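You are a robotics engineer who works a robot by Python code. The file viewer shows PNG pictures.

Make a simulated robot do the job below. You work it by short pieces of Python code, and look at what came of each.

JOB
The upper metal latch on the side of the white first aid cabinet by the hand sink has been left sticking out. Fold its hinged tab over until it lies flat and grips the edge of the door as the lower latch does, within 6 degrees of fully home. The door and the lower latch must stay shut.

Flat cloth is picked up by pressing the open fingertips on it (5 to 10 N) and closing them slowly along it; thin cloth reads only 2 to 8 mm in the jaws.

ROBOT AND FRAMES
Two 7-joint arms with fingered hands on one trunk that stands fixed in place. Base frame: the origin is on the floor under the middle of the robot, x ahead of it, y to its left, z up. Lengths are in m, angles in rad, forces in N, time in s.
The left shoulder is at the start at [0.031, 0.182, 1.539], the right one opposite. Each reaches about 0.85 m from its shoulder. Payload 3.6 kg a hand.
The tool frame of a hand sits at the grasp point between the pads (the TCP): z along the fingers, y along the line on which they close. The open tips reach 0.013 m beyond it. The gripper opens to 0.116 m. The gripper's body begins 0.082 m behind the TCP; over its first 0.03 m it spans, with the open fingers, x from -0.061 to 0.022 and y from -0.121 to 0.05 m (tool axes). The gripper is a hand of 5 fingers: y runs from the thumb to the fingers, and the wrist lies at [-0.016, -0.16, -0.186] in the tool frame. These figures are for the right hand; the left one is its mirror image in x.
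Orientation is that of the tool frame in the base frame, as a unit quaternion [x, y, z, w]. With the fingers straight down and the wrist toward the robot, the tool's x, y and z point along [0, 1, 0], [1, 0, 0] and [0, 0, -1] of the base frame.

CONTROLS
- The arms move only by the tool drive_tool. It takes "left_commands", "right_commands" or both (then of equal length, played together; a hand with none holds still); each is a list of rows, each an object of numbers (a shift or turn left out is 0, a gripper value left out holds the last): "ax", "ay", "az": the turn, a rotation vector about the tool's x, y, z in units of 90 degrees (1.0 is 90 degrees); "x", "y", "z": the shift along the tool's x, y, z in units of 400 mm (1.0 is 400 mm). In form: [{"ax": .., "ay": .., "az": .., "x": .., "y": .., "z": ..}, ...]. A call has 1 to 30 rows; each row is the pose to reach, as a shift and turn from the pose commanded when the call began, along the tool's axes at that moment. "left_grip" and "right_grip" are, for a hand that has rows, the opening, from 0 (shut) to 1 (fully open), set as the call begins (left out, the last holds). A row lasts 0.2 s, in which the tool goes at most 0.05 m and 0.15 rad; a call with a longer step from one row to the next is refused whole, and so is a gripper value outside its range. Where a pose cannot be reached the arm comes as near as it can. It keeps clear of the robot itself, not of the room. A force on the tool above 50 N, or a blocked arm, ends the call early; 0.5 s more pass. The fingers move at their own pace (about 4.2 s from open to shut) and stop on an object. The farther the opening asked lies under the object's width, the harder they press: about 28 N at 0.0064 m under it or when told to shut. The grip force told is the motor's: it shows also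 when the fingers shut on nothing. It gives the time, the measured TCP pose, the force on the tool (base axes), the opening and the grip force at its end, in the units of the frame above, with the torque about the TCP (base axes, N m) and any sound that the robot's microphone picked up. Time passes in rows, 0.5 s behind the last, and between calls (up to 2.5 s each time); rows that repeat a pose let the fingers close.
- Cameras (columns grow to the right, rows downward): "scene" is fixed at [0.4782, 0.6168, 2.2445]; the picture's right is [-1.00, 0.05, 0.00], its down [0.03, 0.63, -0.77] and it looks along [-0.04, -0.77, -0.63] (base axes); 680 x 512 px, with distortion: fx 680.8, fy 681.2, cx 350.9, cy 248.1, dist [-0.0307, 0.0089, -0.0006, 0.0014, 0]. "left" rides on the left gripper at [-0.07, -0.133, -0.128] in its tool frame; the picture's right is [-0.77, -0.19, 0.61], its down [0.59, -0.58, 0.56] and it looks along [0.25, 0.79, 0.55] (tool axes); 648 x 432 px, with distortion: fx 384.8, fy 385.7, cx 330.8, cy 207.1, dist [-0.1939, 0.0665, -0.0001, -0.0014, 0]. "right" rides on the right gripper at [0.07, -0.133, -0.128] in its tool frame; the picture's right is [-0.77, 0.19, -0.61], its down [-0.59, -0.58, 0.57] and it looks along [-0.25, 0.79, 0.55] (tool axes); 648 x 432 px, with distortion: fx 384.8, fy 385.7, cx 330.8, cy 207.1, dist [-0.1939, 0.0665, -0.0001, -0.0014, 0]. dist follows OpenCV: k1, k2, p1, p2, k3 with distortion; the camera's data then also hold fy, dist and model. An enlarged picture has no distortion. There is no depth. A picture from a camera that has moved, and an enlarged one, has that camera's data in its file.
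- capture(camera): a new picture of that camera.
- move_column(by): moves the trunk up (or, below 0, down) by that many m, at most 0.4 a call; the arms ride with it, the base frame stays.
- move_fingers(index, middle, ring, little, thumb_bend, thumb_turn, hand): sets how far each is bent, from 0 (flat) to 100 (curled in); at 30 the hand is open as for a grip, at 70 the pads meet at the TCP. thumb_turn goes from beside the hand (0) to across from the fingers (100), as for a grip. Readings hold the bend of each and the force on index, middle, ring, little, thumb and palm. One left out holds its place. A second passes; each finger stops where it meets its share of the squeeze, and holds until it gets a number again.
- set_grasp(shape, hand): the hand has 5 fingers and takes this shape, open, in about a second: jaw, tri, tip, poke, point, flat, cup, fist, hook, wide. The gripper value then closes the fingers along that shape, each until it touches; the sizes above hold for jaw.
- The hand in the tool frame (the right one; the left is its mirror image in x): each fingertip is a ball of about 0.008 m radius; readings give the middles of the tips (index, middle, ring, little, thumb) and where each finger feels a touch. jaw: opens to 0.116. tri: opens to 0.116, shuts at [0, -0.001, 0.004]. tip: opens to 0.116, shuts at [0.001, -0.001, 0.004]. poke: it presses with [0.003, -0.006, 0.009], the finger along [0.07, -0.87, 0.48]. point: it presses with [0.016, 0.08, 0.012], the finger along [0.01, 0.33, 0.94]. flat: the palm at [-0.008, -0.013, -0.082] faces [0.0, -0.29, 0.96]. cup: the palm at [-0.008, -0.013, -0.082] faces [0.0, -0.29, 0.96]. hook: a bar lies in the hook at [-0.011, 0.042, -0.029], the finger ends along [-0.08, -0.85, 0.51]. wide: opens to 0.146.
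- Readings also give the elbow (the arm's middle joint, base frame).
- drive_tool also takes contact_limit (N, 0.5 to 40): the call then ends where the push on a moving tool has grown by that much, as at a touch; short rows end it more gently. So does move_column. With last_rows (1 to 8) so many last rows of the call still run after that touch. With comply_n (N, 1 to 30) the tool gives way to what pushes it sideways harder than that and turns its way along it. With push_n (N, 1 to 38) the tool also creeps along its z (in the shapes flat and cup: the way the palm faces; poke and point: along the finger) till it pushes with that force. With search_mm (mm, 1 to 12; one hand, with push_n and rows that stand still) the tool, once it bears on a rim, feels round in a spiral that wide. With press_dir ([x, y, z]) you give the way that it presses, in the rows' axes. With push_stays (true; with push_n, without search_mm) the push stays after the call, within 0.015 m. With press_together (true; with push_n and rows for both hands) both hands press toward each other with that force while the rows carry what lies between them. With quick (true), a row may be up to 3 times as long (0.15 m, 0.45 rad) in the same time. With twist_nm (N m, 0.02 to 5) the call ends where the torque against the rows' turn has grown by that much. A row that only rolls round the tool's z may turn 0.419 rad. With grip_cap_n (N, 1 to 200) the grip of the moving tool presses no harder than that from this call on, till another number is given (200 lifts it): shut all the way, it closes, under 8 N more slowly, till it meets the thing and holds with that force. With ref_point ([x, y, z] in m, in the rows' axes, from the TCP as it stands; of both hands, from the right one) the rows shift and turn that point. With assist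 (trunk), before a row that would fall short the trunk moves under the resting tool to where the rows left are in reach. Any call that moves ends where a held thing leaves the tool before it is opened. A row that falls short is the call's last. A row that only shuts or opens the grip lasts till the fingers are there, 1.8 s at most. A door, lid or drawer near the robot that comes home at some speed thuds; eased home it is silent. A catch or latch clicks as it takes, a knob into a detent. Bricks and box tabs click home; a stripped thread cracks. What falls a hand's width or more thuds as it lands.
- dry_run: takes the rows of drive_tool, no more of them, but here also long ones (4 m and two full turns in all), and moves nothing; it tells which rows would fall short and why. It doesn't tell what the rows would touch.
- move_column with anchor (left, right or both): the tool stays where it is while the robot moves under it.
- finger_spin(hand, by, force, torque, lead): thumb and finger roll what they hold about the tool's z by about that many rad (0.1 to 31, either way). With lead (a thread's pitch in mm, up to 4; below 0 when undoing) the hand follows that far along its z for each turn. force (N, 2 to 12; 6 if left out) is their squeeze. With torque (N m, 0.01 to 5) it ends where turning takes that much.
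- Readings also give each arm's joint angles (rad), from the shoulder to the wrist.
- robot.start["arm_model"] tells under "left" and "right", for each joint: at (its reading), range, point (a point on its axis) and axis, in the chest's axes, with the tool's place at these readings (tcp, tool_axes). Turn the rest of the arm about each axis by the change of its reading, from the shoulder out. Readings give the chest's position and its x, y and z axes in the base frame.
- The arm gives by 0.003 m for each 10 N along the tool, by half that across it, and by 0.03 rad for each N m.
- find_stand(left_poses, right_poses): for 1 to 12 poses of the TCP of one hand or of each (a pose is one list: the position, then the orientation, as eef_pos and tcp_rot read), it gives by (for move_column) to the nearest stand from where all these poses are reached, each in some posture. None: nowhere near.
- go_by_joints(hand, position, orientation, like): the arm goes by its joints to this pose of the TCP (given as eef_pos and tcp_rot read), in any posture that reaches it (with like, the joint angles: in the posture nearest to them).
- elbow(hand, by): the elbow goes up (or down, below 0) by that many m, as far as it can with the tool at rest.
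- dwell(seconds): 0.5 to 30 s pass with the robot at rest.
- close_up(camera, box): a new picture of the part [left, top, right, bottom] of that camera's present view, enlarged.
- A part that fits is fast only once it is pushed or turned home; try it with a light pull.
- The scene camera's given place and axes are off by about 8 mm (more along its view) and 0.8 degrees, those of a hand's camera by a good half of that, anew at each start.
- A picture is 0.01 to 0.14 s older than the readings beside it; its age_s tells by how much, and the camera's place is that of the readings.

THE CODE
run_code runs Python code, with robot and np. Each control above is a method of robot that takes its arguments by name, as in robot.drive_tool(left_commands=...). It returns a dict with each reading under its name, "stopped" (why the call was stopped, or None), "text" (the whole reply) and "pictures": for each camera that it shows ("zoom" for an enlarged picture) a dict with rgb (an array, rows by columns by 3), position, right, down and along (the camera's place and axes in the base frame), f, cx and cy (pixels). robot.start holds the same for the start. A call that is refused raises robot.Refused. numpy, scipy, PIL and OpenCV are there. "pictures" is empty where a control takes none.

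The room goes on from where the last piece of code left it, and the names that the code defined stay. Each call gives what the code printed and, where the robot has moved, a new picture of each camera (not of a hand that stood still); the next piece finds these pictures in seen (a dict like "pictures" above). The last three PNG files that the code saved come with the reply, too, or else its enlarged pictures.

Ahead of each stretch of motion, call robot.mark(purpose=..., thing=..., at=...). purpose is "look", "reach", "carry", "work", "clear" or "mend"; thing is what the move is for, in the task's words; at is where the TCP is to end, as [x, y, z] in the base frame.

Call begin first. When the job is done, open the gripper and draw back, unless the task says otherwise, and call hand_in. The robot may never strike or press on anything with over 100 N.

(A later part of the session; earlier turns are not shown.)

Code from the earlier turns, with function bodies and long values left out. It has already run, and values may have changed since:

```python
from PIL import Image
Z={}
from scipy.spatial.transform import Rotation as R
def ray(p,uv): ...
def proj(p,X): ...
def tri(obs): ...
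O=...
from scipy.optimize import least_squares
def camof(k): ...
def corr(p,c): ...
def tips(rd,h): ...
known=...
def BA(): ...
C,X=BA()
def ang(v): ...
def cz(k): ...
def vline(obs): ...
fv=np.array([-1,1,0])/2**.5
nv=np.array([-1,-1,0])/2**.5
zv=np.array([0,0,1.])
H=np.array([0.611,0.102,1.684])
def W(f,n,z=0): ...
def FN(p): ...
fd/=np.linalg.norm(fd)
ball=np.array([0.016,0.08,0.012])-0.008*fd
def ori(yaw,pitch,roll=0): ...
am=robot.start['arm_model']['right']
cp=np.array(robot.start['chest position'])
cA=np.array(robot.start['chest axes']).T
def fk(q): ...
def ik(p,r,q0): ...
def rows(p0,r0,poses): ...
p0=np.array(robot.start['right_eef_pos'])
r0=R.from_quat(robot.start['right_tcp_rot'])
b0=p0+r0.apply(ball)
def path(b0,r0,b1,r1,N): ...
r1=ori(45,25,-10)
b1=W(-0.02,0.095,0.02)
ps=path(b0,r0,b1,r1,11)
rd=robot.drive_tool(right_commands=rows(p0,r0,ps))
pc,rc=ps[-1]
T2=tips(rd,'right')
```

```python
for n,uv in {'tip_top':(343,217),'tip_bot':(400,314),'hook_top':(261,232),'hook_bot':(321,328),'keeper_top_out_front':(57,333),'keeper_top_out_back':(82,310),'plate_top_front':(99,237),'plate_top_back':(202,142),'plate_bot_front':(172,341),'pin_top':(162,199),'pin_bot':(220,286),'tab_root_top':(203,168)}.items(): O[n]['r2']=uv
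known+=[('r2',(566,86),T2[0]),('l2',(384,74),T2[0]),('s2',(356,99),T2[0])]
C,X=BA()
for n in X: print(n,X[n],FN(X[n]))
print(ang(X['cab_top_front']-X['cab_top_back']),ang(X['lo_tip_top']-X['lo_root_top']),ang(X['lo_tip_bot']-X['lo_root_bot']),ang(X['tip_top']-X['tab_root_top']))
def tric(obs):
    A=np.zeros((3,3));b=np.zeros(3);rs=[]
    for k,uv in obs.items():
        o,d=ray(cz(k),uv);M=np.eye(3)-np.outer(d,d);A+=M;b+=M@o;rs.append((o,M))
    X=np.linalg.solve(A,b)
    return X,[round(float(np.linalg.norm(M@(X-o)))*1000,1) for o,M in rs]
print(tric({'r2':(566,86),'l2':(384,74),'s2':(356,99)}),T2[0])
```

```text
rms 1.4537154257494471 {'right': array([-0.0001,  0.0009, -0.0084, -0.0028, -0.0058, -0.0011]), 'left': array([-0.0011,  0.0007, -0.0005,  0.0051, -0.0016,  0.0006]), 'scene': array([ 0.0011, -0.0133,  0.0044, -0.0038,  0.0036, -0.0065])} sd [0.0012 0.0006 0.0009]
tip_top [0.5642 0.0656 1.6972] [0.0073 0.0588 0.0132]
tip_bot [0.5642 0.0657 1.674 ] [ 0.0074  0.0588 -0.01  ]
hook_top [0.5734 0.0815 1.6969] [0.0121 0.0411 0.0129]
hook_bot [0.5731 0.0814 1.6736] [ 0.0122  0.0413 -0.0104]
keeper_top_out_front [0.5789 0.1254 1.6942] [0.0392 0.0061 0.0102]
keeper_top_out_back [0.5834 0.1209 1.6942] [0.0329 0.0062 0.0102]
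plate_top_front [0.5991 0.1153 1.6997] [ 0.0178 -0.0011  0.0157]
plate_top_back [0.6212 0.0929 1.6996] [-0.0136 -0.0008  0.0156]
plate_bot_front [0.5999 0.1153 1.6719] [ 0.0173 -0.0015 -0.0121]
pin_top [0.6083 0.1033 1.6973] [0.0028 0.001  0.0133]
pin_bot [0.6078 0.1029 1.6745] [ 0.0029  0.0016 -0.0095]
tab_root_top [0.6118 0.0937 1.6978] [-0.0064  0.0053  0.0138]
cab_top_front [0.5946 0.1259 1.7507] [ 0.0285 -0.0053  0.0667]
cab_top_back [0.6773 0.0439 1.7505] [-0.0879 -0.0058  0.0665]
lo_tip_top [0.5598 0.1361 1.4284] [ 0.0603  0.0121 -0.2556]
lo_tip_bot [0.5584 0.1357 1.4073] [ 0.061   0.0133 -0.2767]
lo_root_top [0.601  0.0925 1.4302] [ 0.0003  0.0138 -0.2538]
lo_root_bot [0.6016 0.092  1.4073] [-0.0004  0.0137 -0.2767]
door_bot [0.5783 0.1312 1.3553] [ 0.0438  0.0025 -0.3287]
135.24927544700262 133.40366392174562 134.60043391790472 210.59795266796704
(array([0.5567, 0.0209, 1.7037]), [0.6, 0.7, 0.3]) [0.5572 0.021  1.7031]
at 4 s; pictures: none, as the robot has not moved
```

```python
ball=np.array([0.0153,0.0782,0.0048])
pin=np.array([0.002,0.0015]);zc=0.002
def arc(a,u,w=0.018):
    a=np.radians(a);return W(pin[0]+u*np.cos(a)-w*np.sin(a),pin[1]+u*np.sin(a)+w*np.cos(a),zc)
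def go(bs,**k):
    global pc,rd
    ps=[(b-rc.apply(ball),rc) for b in bs]
    rd=robot.drive_tool(right_commands=rows(pc,rc,ps),**k);pc=ps[-1][0]
    print('\n'.join(l for l in rd['text'].split('\n') if not l.startswith(('left','chest','trunk','right_joint','right_elbow','right joints'))))
    print('stopped',rd['stopped'],'tip',FN(tips(rd,'right')[0]),'aim',FN(bs[-1]))
bs=pc+rc.apply(ball);be=arc(82,0.046)
robot.mark(purpose='reach',thing='upper latch tab',at=list(map(float,be-rc.apply(ball))))
mid=W(-0.02,0.05,zc)
go([(1-t)**2*bs+2*t*(1-t)*mid+t*t*be for t in [0.12,0.3,0.52,0.76,1]])
if rd['stopped'] is None and np.linalg.norm(rd['right_force'])<3:
    A=np.linspace(82,0,15)[1:]
    B=[arc(a,0.041+0.005*a/82) for a in A]
    robot.mark(purpose='work',thing='upper latch tab',at=list(map(float,B[-1]-rc.apply(ball))))
    go(B,contact_limit=12)
for nm,cam,box in [('r3','right',[270,130,400,230]),('l3','left',[440,70,550,170]),('s3','scene',[190,320,290,410])]:
    z=robot.close_up(camera=cam,box=box)['pictures']['zoom'];Z[nm]=z
    Image.fromarray(z['rgb']).save(nm+'.png')
```

```text
time: 5.7
right_eef_pos: [0.5068, 0.0811, 1.6741]
right_tcp_rot: [0.713, 0.47, 0.436, -0.283]
right_force: [0.0, 0.0, 1.1]
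right_torque: [0.01, 0.02, 0.01]
right_width: 0.0
right_grip_force: 0.0
right_shape: point
right_bend: [23.0, 100.0, 100.0, 100.0, 100.0, 88.0]
right_finger forces: [0.0, 0.0, 0.0, 0.1, 0.1, 0.0]
right_fingertips: [[0.015, 0.0779, 0.0052], [-0.0098, -0.0271, -0.0542], [-0.0253, -0.0323, -0.0603], [-0.0381, -0.0322, -0.066], [0.0177, 0.0287, -0.0376]]
stopped None tip [-0.0092  0.0491  0.0015] aim [-0.0094  0.0496  0.002 ]
time: 9.1
right_eef_pos: [0.4895, 0.1385, 1.6728]
right_tcp_rot: [0.713, 0.47, 0.436, -0.283]
right_force: [-0.4, 0.3, 0.1]
right_torque: [-0.03, -0.03, -0.01]
right_width: 0.1078
right_grip_force: 0.1
right_shape: point
right_bend: [24.0, 100.0, 100.0, 100.0, 100.0, 88.0]
right_finger forces: [0.1, 0.1, 0.0, 0.0, 0.1, 0.0]
right_fingertips: [[0.0144, 0.0765, 0.0043], [-0.0098, -0.0271, -0.0542], [-0.0253, -0.0323, -0.0603], [-0.0381, -0.0322, -0.066], [0.0177, 0.0287, -0.0376]]
heard: click
stopped None tip [0.0445 0.0223 0.0001] aim [0.043  0.0195 0.002 ]
at 9 s; pictures: scene, right, r3.png, l3.png, s3.png
```

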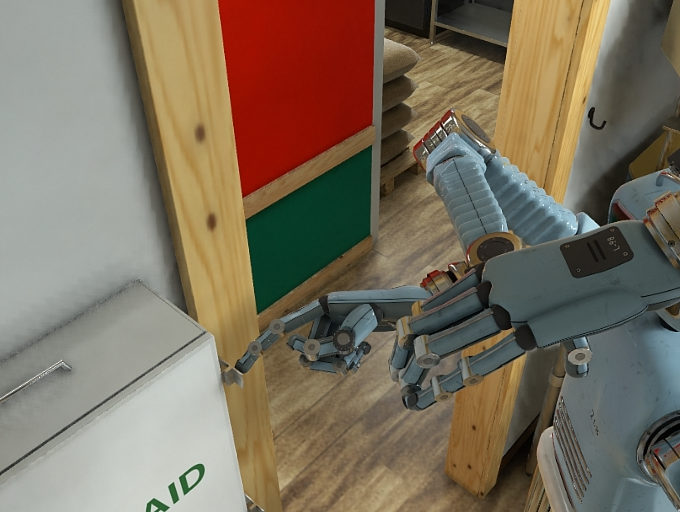

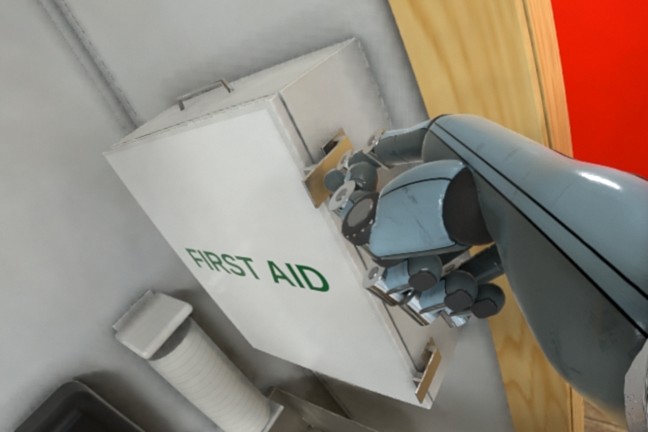

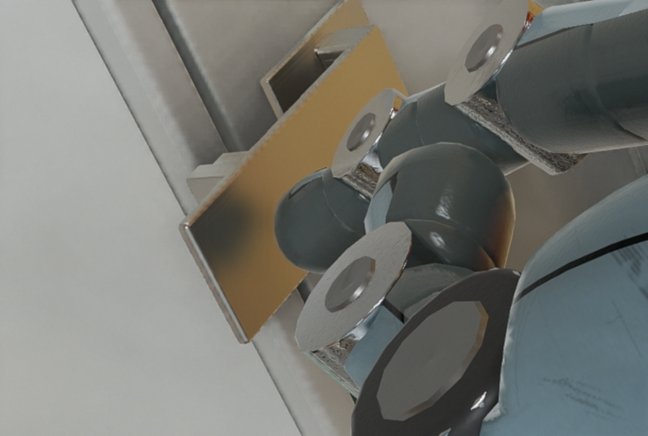

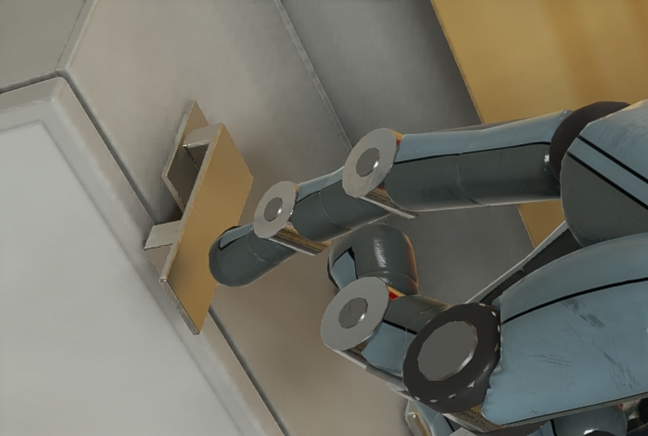

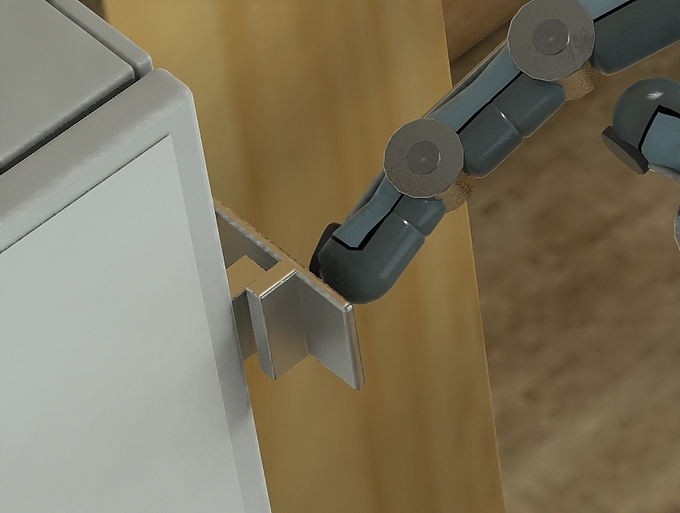

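```python
tt,e1=tric({'r3':(184,226),'l3':(163,281),'s3':(349,307)})
tb,e2=tric({'r3':(245,341),'l3':(197,333),'s3':(360,388)})
rt,e3=tric({'r3':(374,25),'l3':(221,124)})
print(FN(tt),e1,FN(tb),e2,FN(rt),e3)
print('tab dir',ang(tt-rt),'side',ang(X['cab_top_front']-X['cab_top_back']))
a0=FN(X['tip_top'])[:2]-pin;a1=FN(tt)[:2]-pin
print('turned',ang(a0)-ang(a1),np.linalg.norm(a0),np.linalg.norm(a1))
def hdir(k,a,b):
    o,d1=ray(cz(k),a);o,d2=ray(cz(k),b);return ang(d1/-d1[2]-d2/-d2[2])
print('upper',hdir('l3',(163,281),(221,124)),hdir('s3',(349,307),(217,205)),'lower',hdir('l_lo',(290,286),(339,86)))
```

```text
[0.0582 0.0096 0.0125] [0.6, 0.8, 0.3] [ 0.0581  0.0095 -0.0103] [0.5, 0.4, 0.2] [-0.0046  0.0084  0.0119] [0.1, 0.1]
tab dir 136.10757658363104 side 135.24927544700262
turned 76.46930740151403 0.05759250152960893 0.056829564785605774
upper 135.117589653741 135.78756220922392 lower 134.13601653236464
at 9 s; pictures: none, as the robot has not moved
```

```python
bs=pc+rc.apply(ball);be=W(0.04,0.15,0.05)
robot.mark(purpose='clear',thing='upper latch tab',at=list(map(float,be-rc.apply(ball))))
go([bs+(be-bs)*(0.4*t+0.6*(3*t*t-2*t**3)) for t in np.arange(1,7)/6],right_grip=1.0)
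for nm,cam,box in [('l4','left',[440,70,550,170]),('l4lo','left',[495,205,575,275]),('s4','scene',[190,320,290,410])]:
    z=robot.close_up(camera=cam,box=box)['pictures']['zoom'];Z[nm]=z
    Image.fromarray(z['rgb']).save(nm+'.png')
```

```text
time: 10.6
right_eef_pos: [0.3988, 0.0436, 1.723]
right_tcp_rot: [0.713, 0.471, 0.437, -0.282]
right_force: [-0.5, 0.2, 0.2]
right_torque: [-0.03, -0.02, 0.01]
right_width: 0.1078
right_grip_force: 0.0
right_shape: point
right_bend: [24.0, 100.0, 100.0, 100.0, 100.0, 88.0]
right_finger forces: [0.0, 0.1, 0.0, 0.1, 0.1, 0.1]
right_fingertips: [[0.0144, 0.0765, 0.0043], [-0.0098, -0.0271, -0.0542], [-0.0253, -0.0323, -0.0603], [-0.0381, -0.0322, -0.066], [0.0177, 0.0287, -0.0376]]
stopped None tip [0.0415 0.1536 0.0505] aim [0.04 0.15 0.05]
at 11 s; pictures: scene, right, l4.png, l4lo.png, s4.png
```

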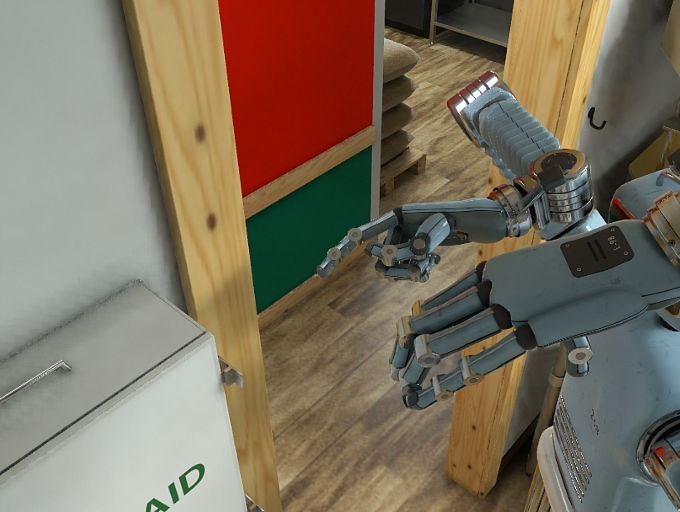

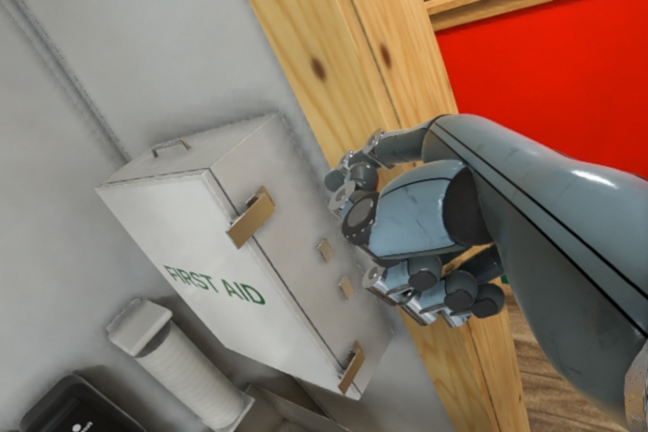

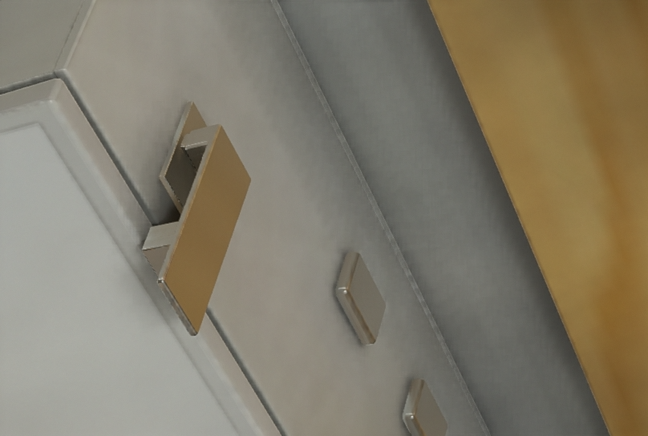

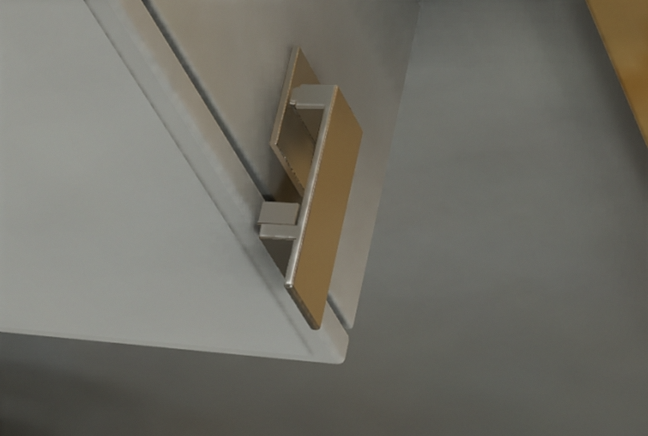

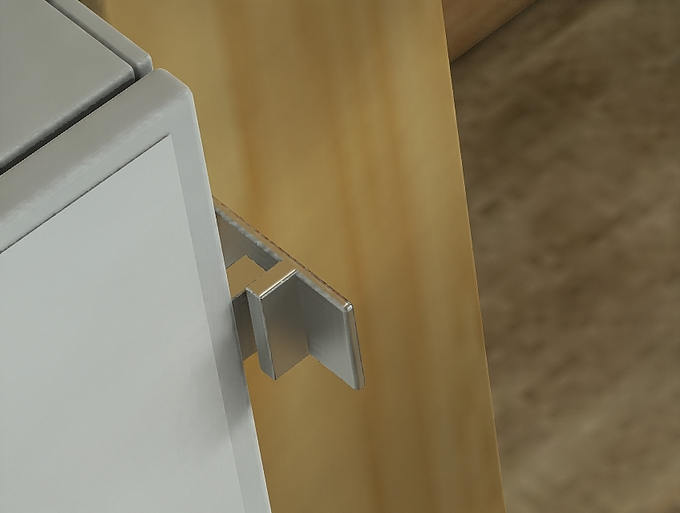

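Request:
hand_in()

```text
Handed in.
```

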